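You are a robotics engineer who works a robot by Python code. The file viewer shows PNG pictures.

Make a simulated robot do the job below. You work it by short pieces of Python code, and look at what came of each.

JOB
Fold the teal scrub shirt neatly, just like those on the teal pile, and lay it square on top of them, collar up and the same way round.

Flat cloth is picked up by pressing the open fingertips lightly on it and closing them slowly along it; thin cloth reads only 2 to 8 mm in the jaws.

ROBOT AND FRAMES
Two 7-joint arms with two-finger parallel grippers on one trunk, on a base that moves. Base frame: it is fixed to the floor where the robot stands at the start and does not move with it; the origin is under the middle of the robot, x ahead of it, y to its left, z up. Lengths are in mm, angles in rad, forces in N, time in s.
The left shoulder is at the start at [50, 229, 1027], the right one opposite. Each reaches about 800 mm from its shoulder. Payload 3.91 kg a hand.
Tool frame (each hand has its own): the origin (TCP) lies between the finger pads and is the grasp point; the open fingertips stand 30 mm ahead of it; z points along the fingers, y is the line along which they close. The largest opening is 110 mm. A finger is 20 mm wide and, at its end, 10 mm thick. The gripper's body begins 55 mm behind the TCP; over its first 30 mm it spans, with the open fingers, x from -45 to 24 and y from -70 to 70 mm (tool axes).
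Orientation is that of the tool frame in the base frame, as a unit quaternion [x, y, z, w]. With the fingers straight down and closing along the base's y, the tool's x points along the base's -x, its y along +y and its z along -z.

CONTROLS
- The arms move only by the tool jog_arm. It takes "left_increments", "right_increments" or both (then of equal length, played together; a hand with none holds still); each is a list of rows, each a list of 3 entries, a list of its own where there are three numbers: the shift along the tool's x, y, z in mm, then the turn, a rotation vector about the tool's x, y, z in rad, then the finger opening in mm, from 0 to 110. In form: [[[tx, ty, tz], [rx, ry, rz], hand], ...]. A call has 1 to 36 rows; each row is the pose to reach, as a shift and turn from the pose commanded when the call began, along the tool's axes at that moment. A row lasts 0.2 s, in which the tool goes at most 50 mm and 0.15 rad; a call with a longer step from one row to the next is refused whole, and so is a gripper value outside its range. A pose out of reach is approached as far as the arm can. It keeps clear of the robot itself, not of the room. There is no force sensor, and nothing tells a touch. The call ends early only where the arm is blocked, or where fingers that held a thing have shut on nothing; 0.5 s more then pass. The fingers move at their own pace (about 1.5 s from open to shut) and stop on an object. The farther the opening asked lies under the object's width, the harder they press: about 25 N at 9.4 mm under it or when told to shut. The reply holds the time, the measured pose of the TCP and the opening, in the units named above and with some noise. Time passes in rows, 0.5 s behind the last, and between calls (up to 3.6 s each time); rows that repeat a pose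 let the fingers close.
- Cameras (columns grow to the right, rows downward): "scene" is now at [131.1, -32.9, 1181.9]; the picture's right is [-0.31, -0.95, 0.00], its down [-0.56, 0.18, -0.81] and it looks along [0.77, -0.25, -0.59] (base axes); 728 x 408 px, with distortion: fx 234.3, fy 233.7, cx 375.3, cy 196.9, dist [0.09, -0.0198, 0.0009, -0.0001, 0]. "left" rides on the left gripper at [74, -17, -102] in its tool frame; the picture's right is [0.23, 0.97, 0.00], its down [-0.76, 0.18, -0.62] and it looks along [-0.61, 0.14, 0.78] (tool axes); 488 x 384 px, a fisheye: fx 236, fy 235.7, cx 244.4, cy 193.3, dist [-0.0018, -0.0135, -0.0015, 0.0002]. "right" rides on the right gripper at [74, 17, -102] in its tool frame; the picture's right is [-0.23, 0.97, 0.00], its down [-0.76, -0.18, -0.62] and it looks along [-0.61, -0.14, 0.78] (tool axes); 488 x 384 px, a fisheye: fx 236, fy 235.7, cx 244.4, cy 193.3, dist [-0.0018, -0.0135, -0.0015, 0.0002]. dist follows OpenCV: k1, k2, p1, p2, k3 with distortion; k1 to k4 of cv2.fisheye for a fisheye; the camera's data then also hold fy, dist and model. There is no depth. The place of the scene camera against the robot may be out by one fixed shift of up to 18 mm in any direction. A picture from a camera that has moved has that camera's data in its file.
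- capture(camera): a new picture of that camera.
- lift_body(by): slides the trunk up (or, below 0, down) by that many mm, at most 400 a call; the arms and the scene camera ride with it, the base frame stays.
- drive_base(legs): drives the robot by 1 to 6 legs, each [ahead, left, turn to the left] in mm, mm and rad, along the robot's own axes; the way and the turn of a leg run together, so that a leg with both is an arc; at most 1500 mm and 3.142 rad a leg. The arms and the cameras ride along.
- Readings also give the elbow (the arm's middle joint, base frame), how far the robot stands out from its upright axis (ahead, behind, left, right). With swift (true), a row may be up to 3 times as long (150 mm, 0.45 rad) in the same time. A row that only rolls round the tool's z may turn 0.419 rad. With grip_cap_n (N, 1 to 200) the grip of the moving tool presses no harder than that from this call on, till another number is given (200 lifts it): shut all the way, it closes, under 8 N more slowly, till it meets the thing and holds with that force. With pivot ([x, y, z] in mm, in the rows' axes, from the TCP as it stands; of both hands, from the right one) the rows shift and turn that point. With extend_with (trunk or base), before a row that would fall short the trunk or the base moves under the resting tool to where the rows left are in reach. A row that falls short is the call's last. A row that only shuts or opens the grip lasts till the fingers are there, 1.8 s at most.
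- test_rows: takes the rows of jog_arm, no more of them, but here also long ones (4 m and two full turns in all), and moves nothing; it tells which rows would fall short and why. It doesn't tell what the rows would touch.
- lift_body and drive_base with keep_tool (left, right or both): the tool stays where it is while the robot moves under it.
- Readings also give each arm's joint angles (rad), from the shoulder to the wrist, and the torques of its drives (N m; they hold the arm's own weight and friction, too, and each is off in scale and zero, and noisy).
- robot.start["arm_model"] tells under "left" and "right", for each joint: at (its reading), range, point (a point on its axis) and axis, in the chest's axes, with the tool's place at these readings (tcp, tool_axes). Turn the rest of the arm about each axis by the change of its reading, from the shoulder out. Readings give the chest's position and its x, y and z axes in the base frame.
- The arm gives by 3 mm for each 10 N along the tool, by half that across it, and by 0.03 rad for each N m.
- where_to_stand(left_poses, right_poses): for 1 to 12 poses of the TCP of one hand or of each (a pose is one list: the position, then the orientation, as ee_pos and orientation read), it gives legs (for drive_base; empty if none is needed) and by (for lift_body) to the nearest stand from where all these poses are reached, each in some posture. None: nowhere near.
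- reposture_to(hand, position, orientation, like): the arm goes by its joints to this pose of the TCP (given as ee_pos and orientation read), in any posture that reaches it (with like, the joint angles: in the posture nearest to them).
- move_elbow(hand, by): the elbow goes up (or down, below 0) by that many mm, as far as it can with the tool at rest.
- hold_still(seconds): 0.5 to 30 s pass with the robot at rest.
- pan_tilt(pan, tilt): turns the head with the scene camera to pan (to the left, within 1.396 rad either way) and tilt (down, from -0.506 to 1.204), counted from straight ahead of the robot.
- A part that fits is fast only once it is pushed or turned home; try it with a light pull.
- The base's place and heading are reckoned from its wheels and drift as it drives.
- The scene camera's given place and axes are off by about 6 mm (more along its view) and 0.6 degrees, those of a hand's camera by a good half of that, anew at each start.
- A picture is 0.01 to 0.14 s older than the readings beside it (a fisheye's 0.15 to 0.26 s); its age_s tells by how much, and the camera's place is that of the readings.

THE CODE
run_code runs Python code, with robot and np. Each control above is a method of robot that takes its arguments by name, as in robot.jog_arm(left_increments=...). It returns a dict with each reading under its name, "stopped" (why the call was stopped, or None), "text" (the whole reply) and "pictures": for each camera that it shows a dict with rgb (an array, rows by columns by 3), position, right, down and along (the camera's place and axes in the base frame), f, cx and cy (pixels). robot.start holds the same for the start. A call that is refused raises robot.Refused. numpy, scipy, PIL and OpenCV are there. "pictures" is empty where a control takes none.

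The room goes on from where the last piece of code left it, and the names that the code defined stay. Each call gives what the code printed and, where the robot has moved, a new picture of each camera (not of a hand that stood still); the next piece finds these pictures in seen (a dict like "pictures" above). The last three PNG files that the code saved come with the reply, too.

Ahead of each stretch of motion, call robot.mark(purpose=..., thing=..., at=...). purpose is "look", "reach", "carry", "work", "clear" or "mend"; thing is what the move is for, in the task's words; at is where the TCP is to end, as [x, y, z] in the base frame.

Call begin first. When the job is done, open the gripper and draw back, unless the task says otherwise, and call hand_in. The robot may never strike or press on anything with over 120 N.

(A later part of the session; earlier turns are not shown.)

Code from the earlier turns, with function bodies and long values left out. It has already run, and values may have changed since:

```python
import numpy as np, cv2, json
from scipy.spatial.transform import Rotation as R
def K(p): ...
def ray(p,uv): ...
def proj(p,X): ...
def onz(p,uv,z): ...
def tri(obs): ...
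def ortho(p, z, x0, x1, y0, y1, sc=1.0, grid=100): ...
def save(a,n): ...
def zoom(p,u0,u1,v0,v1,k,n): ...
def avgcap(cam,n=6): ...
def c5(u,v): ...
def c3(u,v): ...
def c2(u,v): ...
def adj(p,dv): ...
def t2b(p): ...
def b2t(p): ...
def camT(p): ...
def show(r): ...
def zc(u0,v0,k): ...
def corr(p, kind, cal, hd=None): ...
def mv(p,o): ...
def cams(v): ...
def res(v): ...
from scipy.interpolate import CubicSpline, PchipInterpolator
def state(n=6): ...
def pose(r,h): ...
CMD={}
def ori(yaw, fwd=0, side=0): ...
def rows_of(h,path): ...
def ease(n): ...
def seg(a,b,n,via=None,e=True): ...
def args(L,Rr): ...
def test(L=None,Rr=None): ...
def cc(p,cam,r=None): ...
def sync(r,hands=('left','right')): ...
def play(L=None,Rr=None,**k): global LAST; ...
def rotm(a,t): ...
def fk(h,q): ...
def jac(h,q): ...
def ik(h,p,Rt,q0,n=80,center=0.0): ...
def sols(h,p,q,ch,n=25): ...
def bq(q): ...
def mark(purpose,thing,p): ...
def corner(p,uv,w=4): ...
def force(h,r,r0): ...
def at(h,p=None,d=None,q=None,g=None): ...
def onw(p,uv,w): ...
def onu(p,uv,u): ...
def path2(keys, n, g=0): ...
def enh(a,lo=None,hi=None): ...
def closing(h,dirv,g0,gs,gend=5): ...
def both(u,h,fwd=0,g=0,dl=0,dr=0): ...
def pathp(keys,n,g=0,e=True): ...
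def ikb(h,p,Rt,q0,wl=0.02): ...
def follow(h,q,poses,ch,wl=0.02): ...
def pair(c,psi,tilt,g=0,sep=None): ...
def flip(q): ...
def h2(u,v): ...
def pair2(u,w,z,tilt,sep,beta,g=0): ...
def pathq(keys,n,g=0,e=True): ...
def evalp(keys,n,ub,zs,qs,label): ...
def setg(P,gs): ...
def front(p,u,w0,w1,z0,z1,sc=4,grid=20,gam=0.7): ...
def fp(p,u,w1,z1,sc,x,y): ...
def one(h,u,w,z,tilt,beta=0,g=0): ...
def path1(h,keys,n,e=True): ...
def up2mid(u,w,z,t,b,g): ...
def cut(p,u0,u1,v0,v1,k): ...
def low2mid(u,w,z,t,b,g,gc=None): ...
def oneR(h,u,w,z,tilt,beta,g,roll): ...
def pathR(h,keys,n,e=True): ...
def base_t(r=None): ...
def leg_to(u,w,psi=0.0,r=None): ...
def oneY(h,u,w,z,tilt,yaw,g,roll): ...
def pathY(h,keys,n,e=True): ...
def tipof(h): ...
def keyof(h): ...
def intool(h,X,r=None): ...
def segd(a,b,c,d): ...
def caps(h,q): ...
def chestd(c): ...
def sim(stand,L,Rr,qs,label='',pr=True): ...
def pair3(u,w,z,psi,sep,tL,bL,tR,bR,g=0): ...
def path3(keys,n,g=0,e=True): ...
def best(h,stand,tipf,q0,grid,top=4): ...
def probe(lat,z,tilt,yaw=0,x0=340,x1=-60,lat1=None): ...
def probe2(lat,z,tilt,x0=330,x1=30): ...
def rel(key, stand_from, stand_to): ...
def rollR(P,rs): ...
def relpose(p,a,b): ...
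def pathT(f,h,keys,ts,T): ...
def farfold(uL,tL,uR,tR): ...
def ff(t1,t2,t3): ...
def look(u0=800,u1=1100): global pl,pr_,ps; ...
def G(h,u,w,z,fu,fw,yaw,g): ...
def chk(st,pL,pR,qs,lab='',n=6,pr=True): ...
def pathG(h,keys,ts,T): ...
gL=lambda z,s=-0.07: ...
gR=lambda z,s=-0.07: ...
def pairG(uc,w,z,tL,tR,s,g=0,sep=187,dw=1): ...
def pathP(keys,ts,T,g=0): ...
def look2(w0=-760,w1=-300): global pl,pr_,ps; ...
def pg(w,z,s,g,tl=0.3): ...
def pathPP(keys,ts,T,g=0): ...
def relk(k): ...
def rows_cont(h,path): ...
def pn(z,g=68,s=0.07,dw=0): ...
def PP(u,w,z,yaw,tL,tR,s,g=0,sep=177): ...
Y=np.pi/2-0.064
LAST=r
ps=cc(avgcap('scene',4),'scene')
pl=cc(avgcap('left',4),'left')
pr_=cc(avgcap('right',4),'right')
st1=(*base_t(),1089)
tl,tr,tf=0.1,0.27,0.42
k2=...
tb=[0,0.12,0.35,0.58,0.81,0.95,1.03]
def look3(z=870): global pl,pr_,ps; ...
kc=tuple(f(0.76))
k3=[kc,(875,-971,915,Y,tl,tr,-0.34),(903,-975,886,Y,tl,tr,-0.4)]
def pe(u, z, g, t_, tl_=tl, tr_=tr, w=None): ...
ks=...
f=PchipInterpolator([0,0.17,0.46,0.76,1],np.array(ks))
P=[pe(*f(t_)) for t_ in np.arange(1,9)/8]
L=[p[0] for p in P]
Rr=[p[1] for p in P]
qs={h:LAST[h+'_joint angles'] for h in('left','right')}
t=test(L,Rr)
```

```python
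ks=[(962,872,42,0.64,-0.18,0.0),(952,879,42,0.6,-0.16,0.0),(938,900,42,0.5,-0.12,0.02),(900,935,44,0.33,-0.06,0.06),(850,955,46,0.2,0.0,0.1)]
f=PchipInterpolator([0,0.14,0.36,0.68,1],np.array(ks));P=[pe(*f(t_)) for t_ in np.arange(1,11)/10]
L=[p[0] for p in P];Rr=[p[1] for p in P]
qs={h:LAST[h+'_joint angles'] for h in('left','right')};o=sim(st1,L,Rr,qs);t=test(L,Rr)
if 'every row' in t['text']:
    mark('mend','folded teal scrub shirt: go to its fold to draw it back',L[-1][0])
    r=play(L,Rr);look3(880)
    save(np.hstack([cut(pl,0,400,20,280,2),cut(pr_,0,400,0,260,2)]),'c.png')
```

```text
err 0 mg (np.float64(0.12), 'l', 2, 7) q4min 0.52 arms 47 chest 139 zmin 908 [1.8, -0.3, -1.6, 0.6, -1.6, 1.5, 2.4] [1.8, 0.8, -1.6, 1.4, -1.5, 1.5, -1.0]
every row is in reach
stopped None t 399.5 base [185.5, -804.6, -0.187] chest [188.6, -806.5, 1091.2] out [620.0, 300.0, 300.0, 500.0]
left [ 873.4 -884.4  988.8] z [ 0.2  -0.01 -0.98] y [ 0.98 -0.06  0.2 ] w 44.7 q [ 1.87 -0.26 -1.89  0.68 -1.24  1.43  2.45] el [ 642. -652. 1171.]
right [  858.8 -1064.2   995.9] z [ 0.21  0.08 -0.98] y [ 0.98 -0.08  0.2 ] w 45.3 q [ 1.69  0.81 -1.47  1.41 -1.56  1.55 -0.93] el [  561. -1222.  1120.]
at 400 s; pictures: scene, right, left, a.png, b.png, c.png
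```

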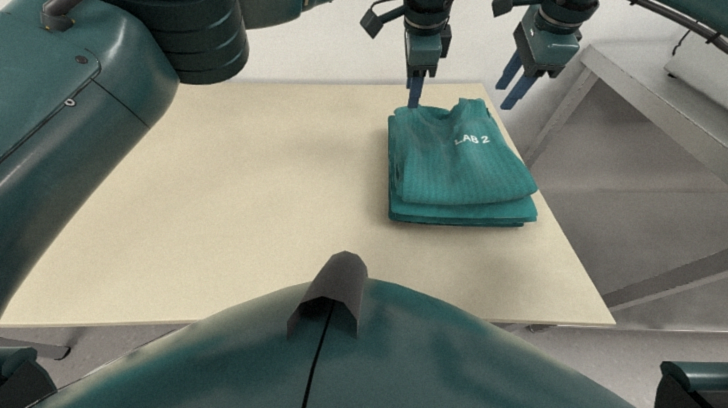

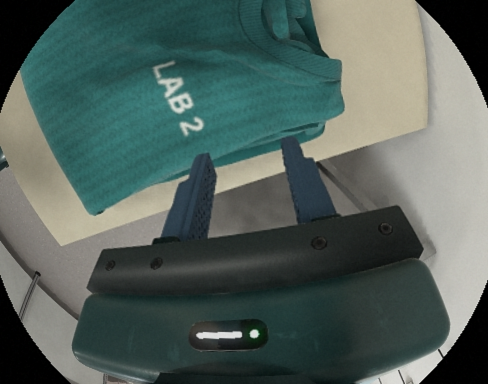

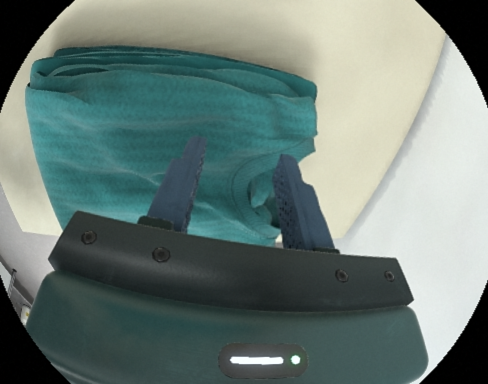

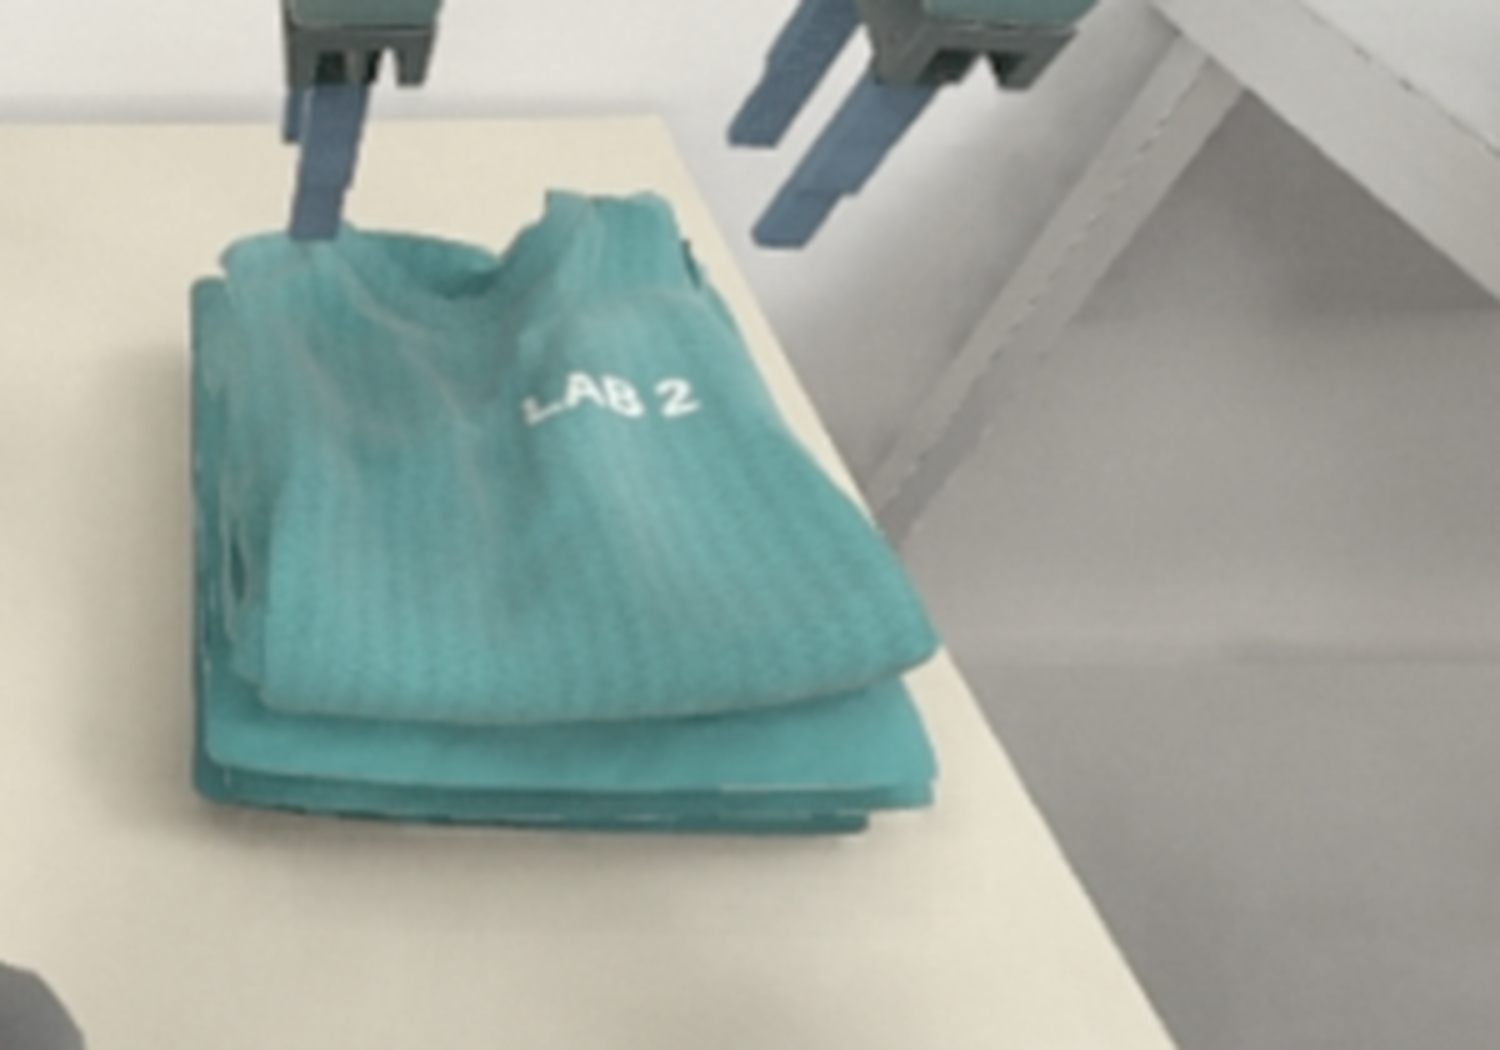

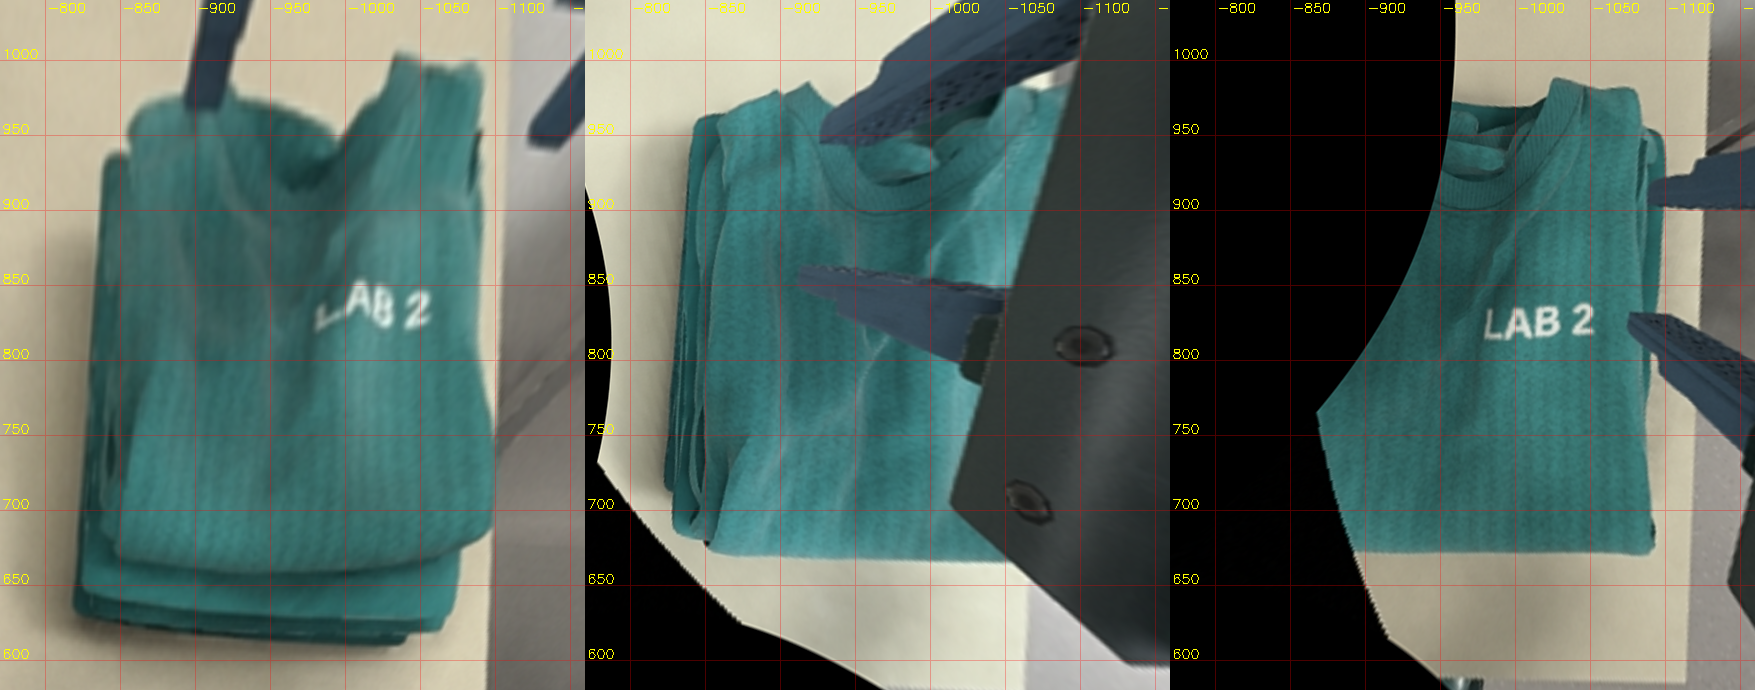

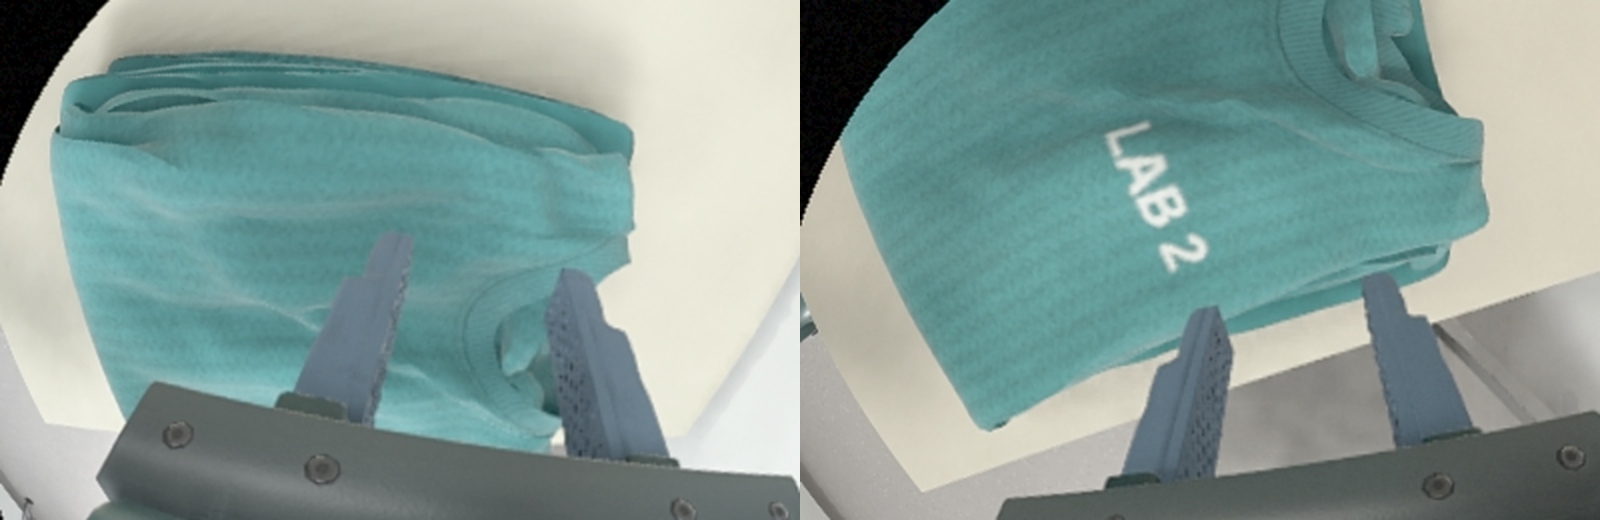

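```python
psG,plG,prG=ps,pl,pr_
def pf(u,z,t_,g=44,sep=165,tl_=0.0,tr_=0.05,dw=0): return PP(u,-962-(u-660)*0.05+dw,z,Y,tl_,tr_,-t_,g,sep)
ks=[(872.5,959.6,0.2,46,177,0.0,0.1,-0.7),(790,945,0.1,44,170,0,0.07,0),(745,905,0.03,44,165,0,0.05,0),(739,880,0.0,44,165,0,0.05,0),(739,870,0.0,44,165,0,0.05,0)]
f=PchipInterpolator([0,0.4,0.72,0.9,1],np.array(ks));P=[pf(*f(t_)) for t_ in ease(10)]
P2=[pf(739-d,870,0.0) for d in(5,13,22,30)]
L=[p[0] for p in P];Rr=[p[1] for p in P];L2=[p[0] for p in P2];R2=[p[1] for p in P2]
qs={h:LAST[h+'_joint angles'] for h in('left','right')};o=sim(st1,L+L2,Rr+R2,qs);t=test(L+L2+[pf(675,870,0)[0]],Rr+R2+[pf(675,870,0)[1]])
if 'every row' in t['text']:
    mark('mend','folded teal scrub shirt: draw it back by its fold end',L2[-1][0])
    r0=LAST;r=play(L+L2,Rr+R2);print(CMD['left'][0],CMD['right'][0]);look3(880)
    save(np.hstack([cut(pl,88,488,20,280,2),cut(pr_,88,488,0,260,2)]),'c.png')
```

```text
err 0 mg (np.float64(0.18), 'l', 2, 0) q4min 0.75 arms 27 chest 129 zmin 927 [2.1, -0.2, -2.2, 1.4, -0.9, 1.1, 2.8] [1.8, 1.1, -1.8, 2.0, -1.5, 1.5, -0.7]
every row is in reach
stopped None t 402.8 base [185.5, -804.6, -0.187] chest [188.4, -806.7, 1089.3] out [480.0, 300.0, 300.0, 560.0]
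left [ 715.6 -882.4  900.9] z [ 0. -0. -1.] y [ 1.   -0.06  0.  ] w 43.8 q [ 1.87 -0.08 -1.92  1.42 -1.2   1.27  2.94] el [ 655. -599. 1173.]
right [  702.1 -1048.5   907. ] z [-0.    0.05 -1.  ] y [ 1.   -0.06 -0.  ] w 42.3 q [ 1.6   1.09 -1.59  2.   -1.52  1.54 -0.64] el [  493. -1274.  1094.]
[ 715.675 -882.22   900.   ] [  702.229 -1048.176   907.263]
at 403 s; pictures: scene, right, left, a.png, b.png, c.png
```

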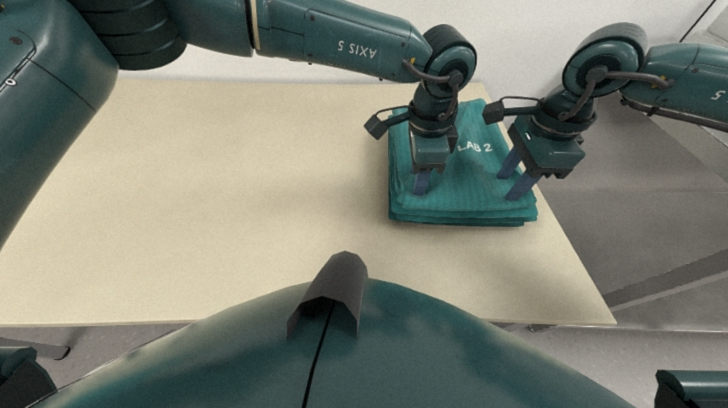

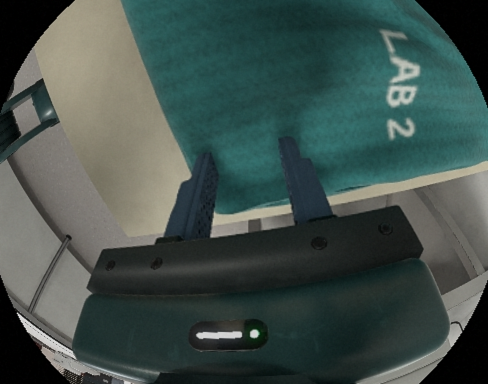

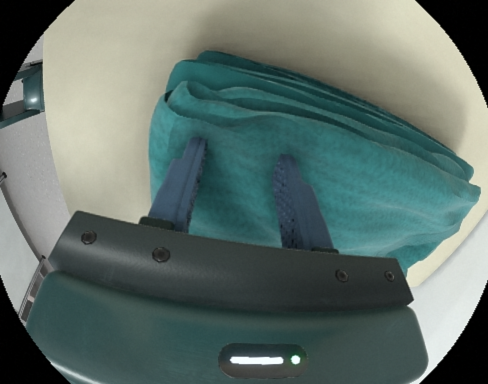

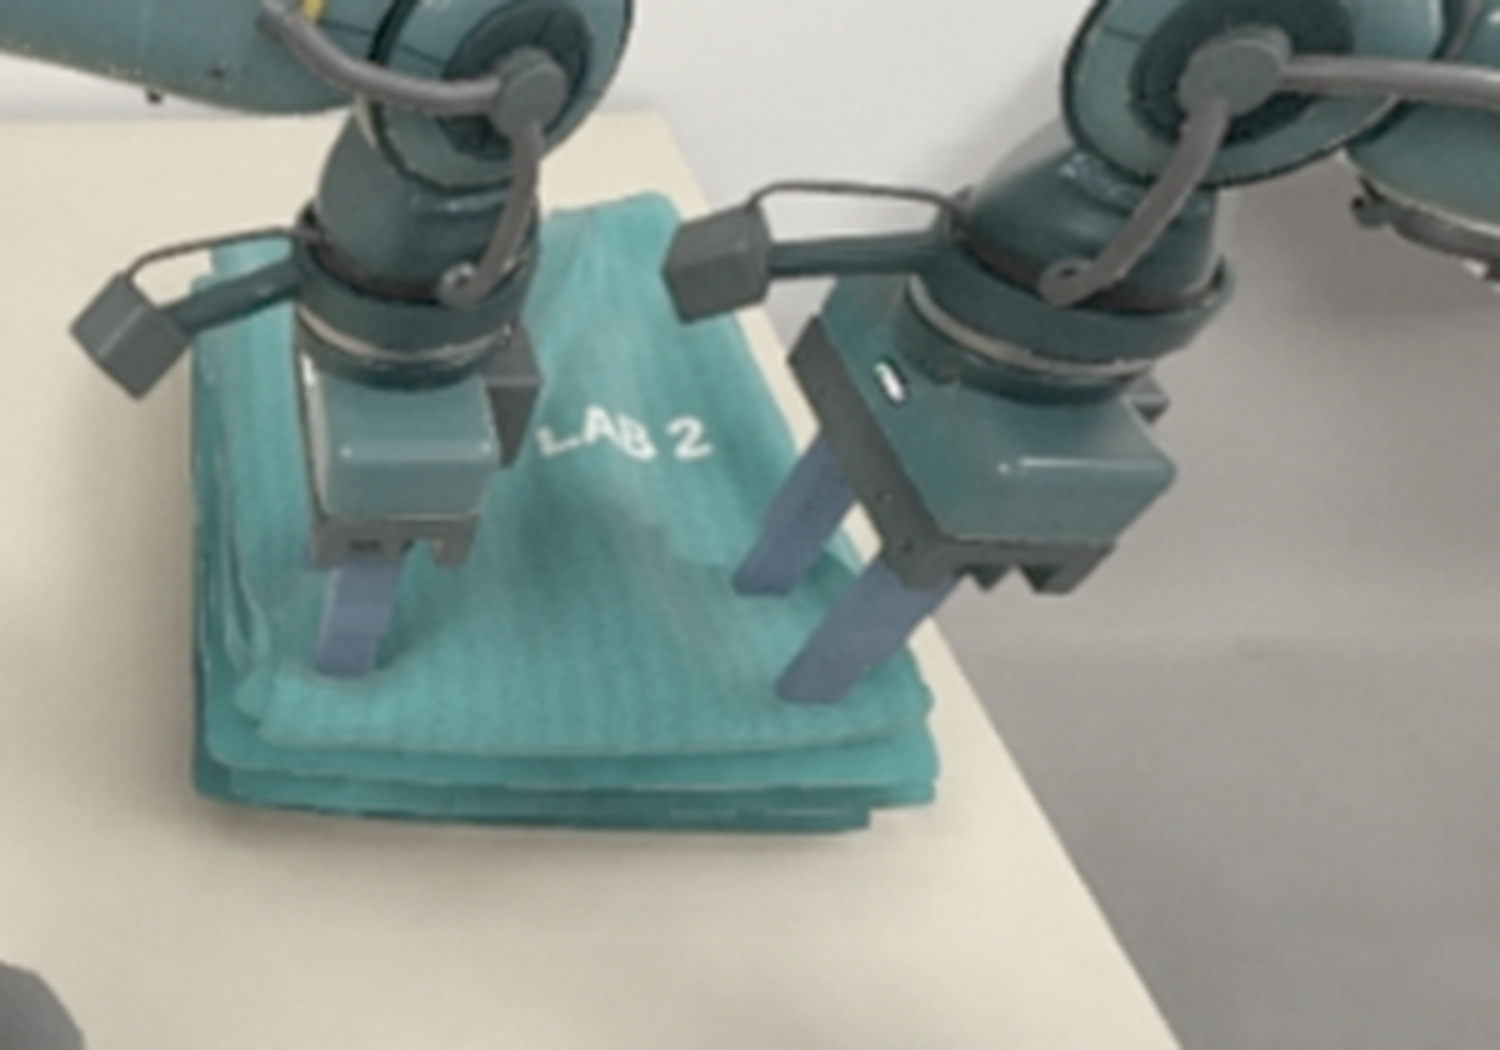

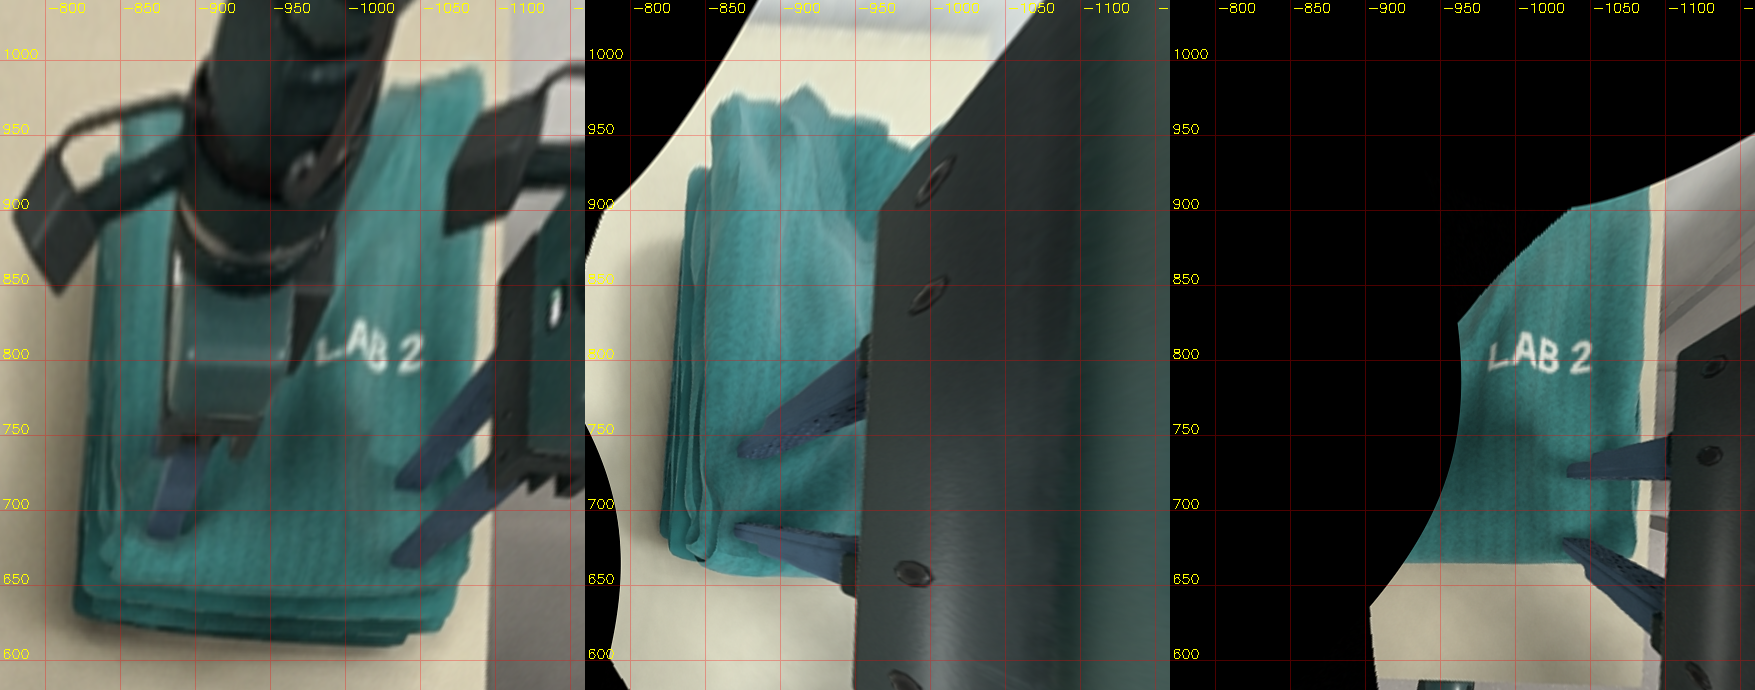

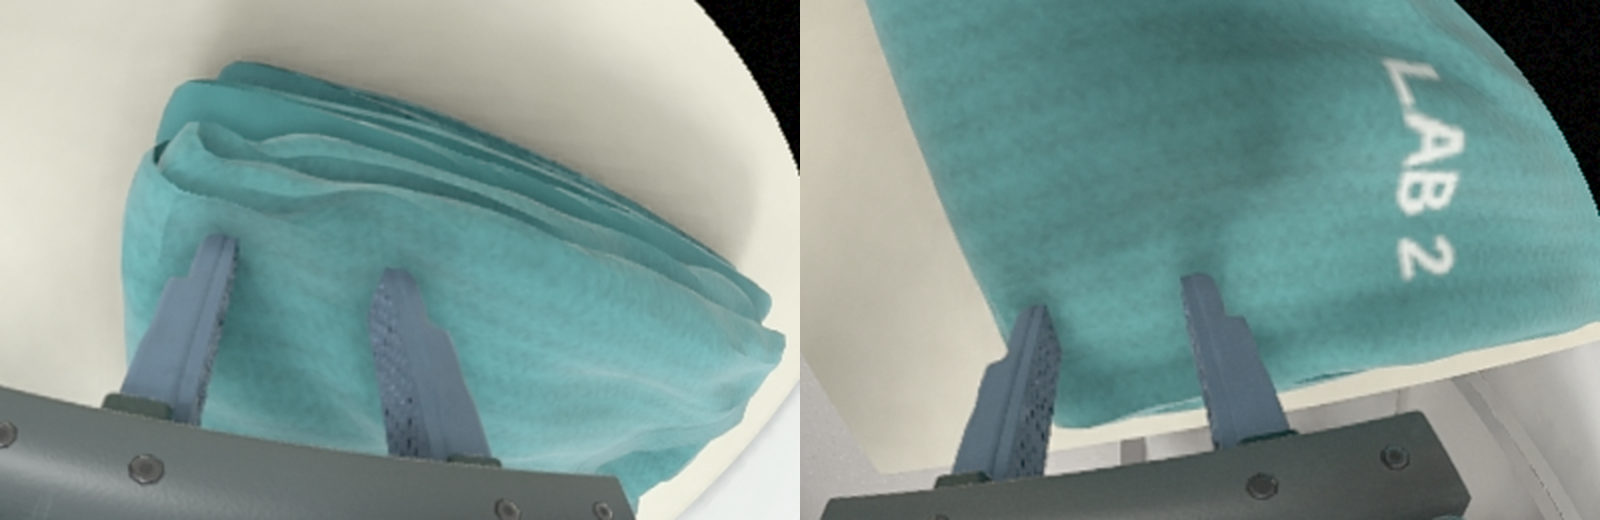

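```python
save(np.hstack([cut(plG,220,340,50,150,7),cut(prG,260,380,40,140,7)]),'a.png')
pl=cc(avgcap('left',8),'left');save(cut(pl,330,488,120,290,7),'b.png')
save(np.hstack([cut(prG,220,350,0,100,7),cut(plG,215,335,150,250,7)]),'c.png')
```

```text
at 403 s; pictures: a.png, b.png, c.png
```

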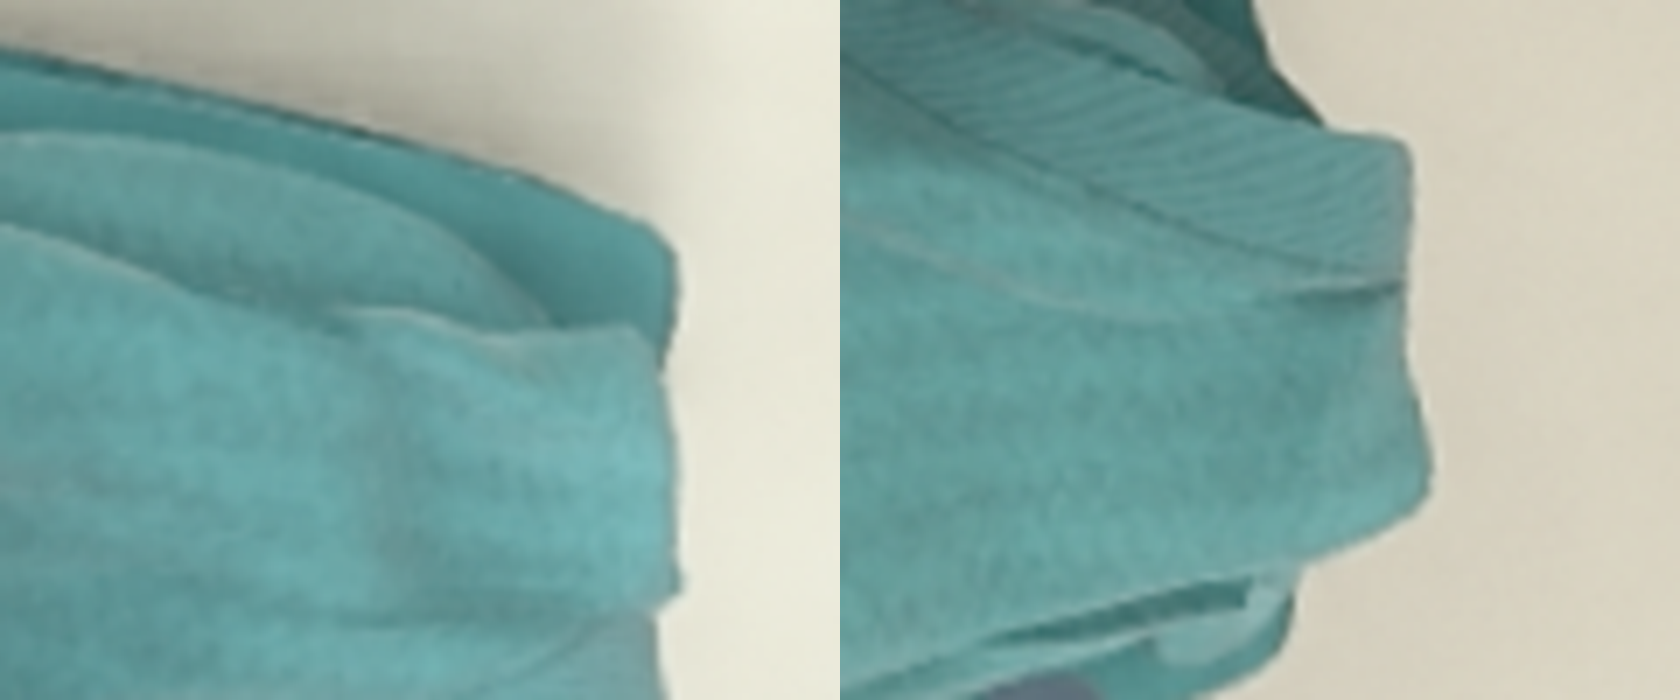

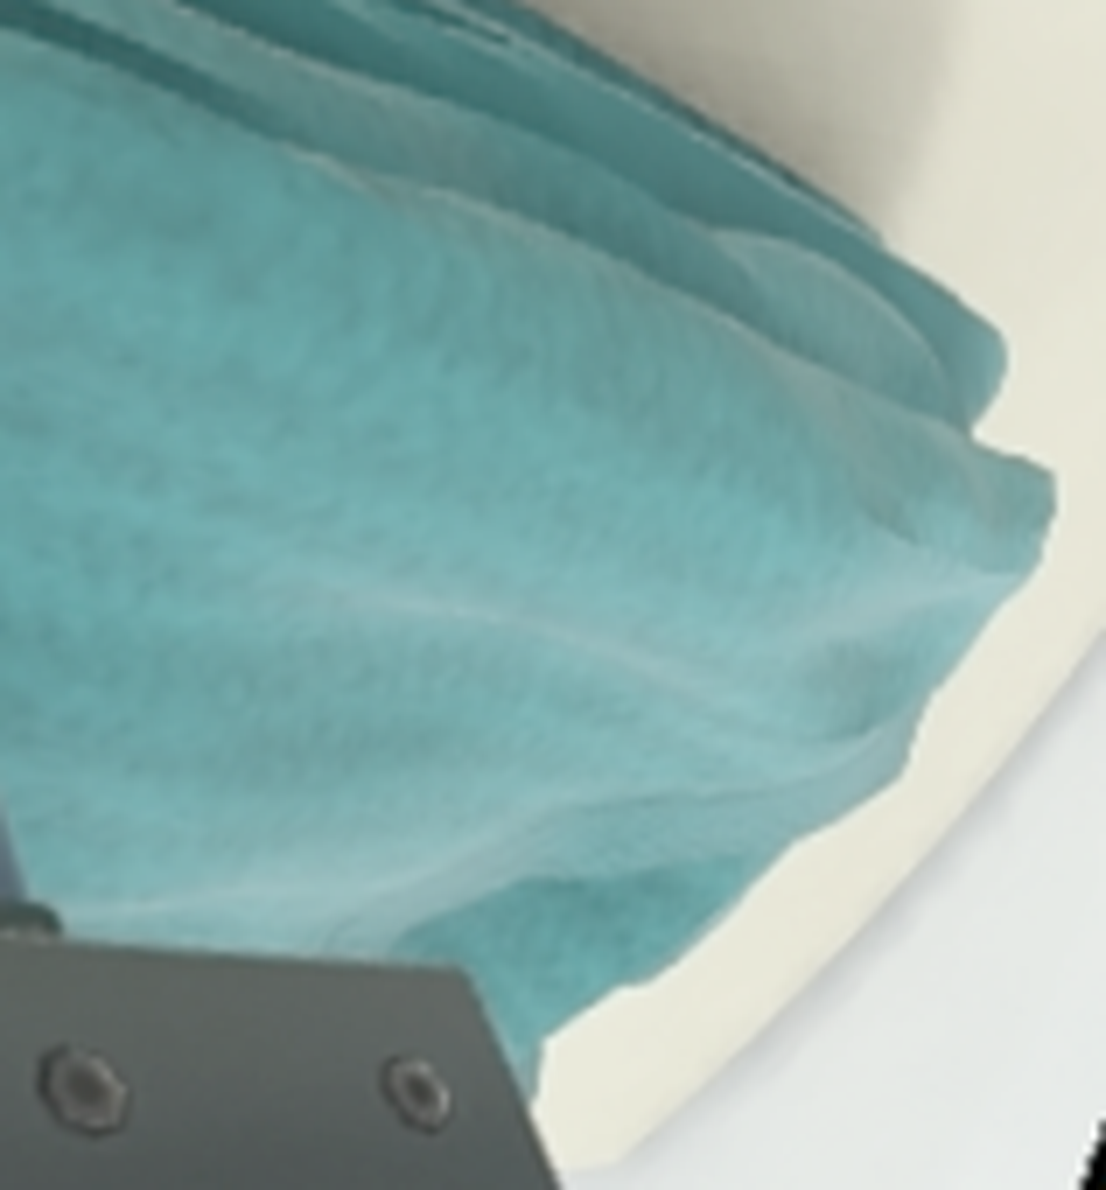

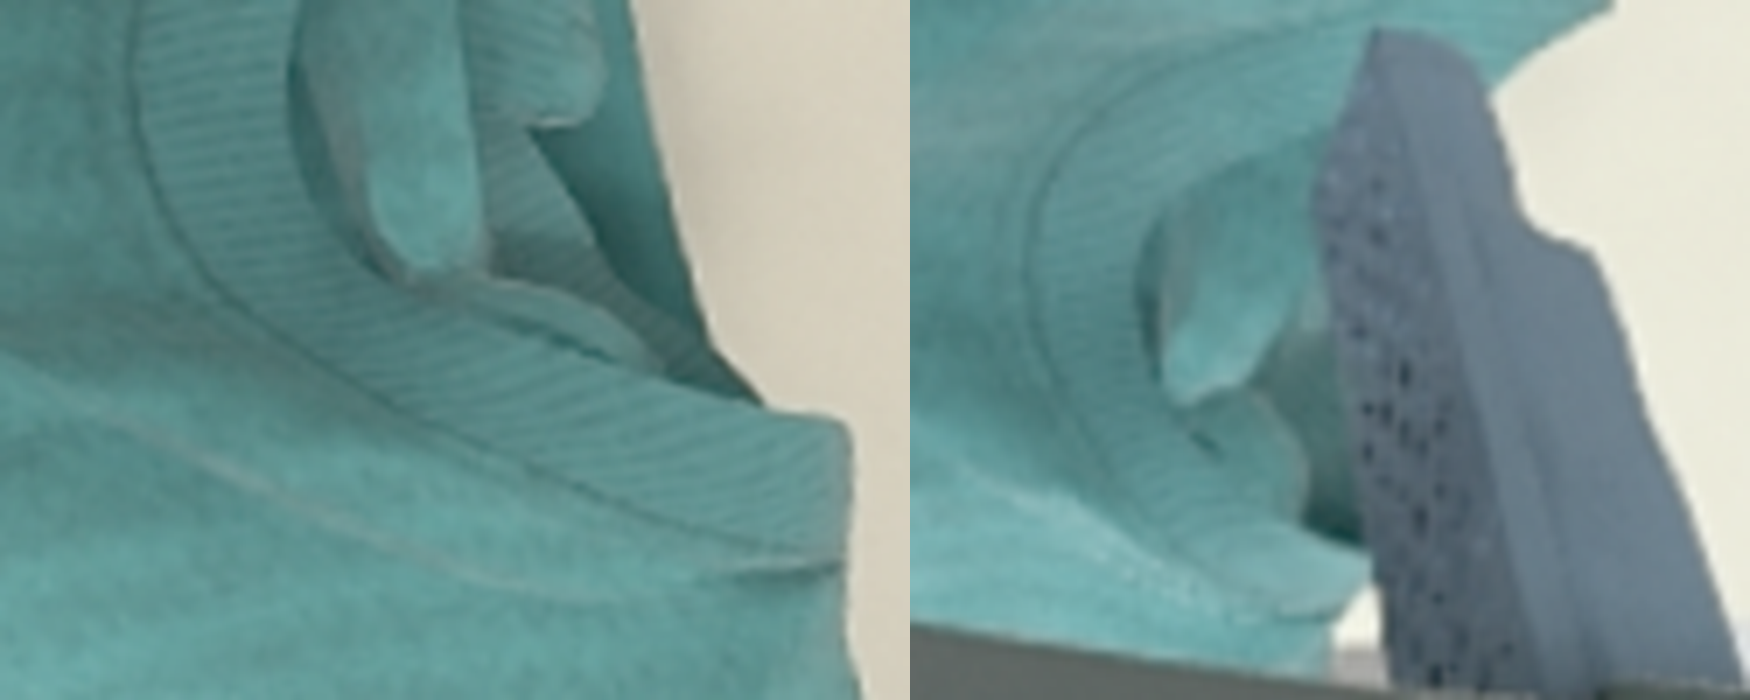

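```python
qs={h:LAST[h+'_joint angles'] for h in('left','right')}
def pk(uf,zf,g,t_,tl_,tr_,yl=0,sep=165,du=0):
    # uf,zf: the far finger's inner tip
    uc=uf-np.cos(t_)*g/2;zc_=zf-np.sin(t_)*g/2
    a,b=PP(uc,-962-(uc-660)*0.05,zc_,Y+du,tl_,tr_,-t_,g,sep)
    if yl:
        tip=a[0]+a[1].apply([0,0,30]);q=R.from_euler('z',yl)*a[1];a=[tip-q.apply([0,0,30]),q,g]
    return a,b
for t_,tl_,yl in((0.25,0.0,0),(0.25,0.12,0),(0.25,0.05,-0.2),(0.15,0.1,0),(0.15,0.1,-0.15)):
    P=[pk(731,895,44,0.08,tl_,0.1,yl/2),pk(700,895,48,t_,tl_,0.15,yl),pk(698,866,48,t_,tl_,0.15,yl),pk(698,866,12,t_,tl_,0.15,yl),pk(645,870,12,t_/2,tl_,0.15,yl),pk(645,870,48,t_/2,tl_,0.15,yl)]
    L=[p[0] for p in P];Rr=[p[1] for p in P];print(t_,tl_,yl);o=sim(st1,L,Rr,qs);t=test(L,Rr)
```

```text
0.25 0.0 0
 err 3 mg (np.float64(0.0), 'l', 7, 2) q4min 1.47 arms 35 chest 40 zmin 913 [2.5, -0.4, -2.3, 1.8, -0.7, 0.7, 3.0] [1.6, 1.4, -1.6, 2.4, -1.6, 1.4, -0.5]
left hand would fall short: row 3, 4 (row 3: the arm would meet the robot's body; short by 23.0 mm and 0.0 rad; another posture of the arm reaches the last pose; with extend_with the robot looks for a place from which the rows are in reach)
0.25 0.12 0
 err 10 mg (np.float64(0.0), 'l', 7, 1) q4min 1.37 arms 16 chest 43 zmin 915 [2.4, -0.4, -2.2, 1.7, -0.7, 0.9, 3.0] [1.6, 1.4, -1.6, 2.4, -1.6, 1.4, -0.5]
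left hand would fall short: row 2, 3, 4, 5, 6 (row 2: the arm would meet the robot's body; short by 6.0 mm and 0.035 rad; another posture of the arm reaches the last pose; with extend_with the robot looks for a place from which the rows are in reach)
0.25 0.05 -0.2
 err 0 mg (np.float64(0.04), 'l', 7, 2) q4min 1.44 arms 28 chest 57 zmin 911 [2.4, -0.3, -2.2, 1.8, -0.9, 0.8, 2.9] [1.6, 1.4, -1.6, 2.4, -1.6, 1.4, -0.5]
every row is in reach
0.15 0.1 0
 err 0 mg (np.float64(0.01), 'l', 7, 2) q4min 1.39 arms 19 chest 56 zmin 918 [2.4, -0.4, -2.2, 1.7, -0.7, 0.9, 3.0] [1.7, 1.4, -1.6, 2.4, -1.5, 1.4, -0.6]
left hand would fall short: row 6 (row 6: the arm would meet the robot's body; short by 3.0 mm and 0.0 rad; another posture of the arm reaches the last pose; with extend_with the robot looks for a place from which the rows are in reach)
0.15 0.1 -0.15
 err 0 mg (np.float64(0.08), 'l', 2, 5) q4min 1.40 arms 20 chest 66 zmin 918 [2.3, -0.3, -2.2, 1.7, -0.8, 0.9, 2.9] [1.7, 1.4, -1.6, 2.4, -1.5, 1.4, -0.6]
every row is in reach
at 403 s; pictures: scene
```

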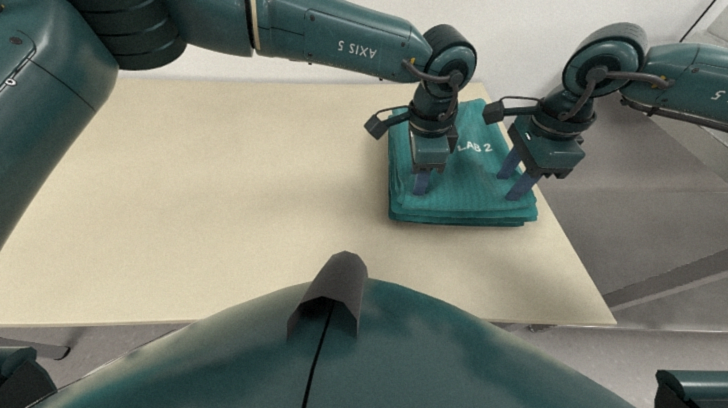

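```python
def hk(h,uf,w,zf,g,t_,lean,yaw):
    # far finger's inner tip at (uf,zf)
    q=R.from_euler('z',yaw)*ori(np.pi,lean,-t_);y=q.apply([0,1,0]);tip=np.array([uf,w,zf+(0 if h=='left' else 7.3)])-y*g/2
    return [tip-q.apply([0,0,30]),q,g]
print(tipof('left'),tipof('right'))
kL=[(737.6,-883.6,870,44,0,0,Y),(736,-884,893,44,0.03,0.01,Y-0.05),(712,-885,902,47,0.1,0.02,Y-0.15),(698,-886,890,48,0.15,0.03,Y-0.2),(697,-886,867,48,0.16,0.03,Y-0.2)]
kR=[(724.2,-1048,870,44,0,0.05,Y),(724,-1048,893,44,0.03,0.07,Y+0.01),(709,-1048,902,47,0.1,0.1,Y+0.03),(702,-1048,890,48,0.15,0.12,Y+0.05),(702,-1048,864,48,0.16,0.12,Y+0.05)]
tb=[0,0.25,0.5,0.7,1];T=np.arange(1,11)/10
L=pathT(hk,'left',kL,tb,T);Rr=pathT(hk,'right',kR,tb,T)
o=sim(st1,L,Rr,qs);t=test(L+[hk('left',697,-886,867,12,0.16,0.03,Y-0.2),hk('left',650,-884,872,12,0.0,0.03,Y-0.2),hk('left',650,-884,872,48,0.0,0.03,Y-0.2)],Rr+[hk('right',702,-1048,864,12,0.16,0.12,Y+0.05),hk('right',645,-1046,870,12,0.0,0.12,Y),hk('right',645,-1046,870,48,0.0,0.12,Y)])
if 'every row' in t['text']:
    mark('mend','folded teal scrub shirt: pinch its fold to pull it back',L[-1][0])
    r=play(L,Rr);print(CMD['left'][0],CMD['right'][0]);look3(868)
    save(np.hstack([cut(pl,88,488,20,280,2),cut(pr_,88,488,0,260,2)]),'c.png')
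```

```text
[ 715.675 -882.22   870.   ] [  702.325 -1046.68    870.   ]
 err 0 mg (np.float64(0.13), 'l', 2, 9) q4min 1.41 arms 28 chest 85 zmin 919 [2.3, -0.3, -2.2, 1.7, -1.0, 0.8, 2.9] [1.7, 1.3, -1.7, 2.2, -1.6, 1.3, -0.6]
every row is in reach
stopped None t 405.5 base [185.5, -804.6, -0.187] chest [188.2, -806.6, 1088.9] out [430.0, 300.0, 300.0, 580.0]
left [ 669.  -879.2  893.5] z [ 0.16 -0.01 -0.99] y [ 0.95 -0.26  0.16] w 46.8 q [ 2.08 -0.14 -2.05  1.7  -1.24  1.02  3.  ] el [ 629. -615. 1229.]
right [  672.5 -1050.9   898. ] z [ 0.16  0.11 -0.98] y [ 0.99 -0.03  0.16] w 48.4 q [ 1.56  1.27 -1.57  2.22 -1.64  1.37 -0.64] el [  442. -1297.  1087.]
[ 669.312 -879.317  892.782] [  673.487 -1050.689   896.908]
at 405 s; pictures: scene, right, left, a.png, b.png, c.png
```

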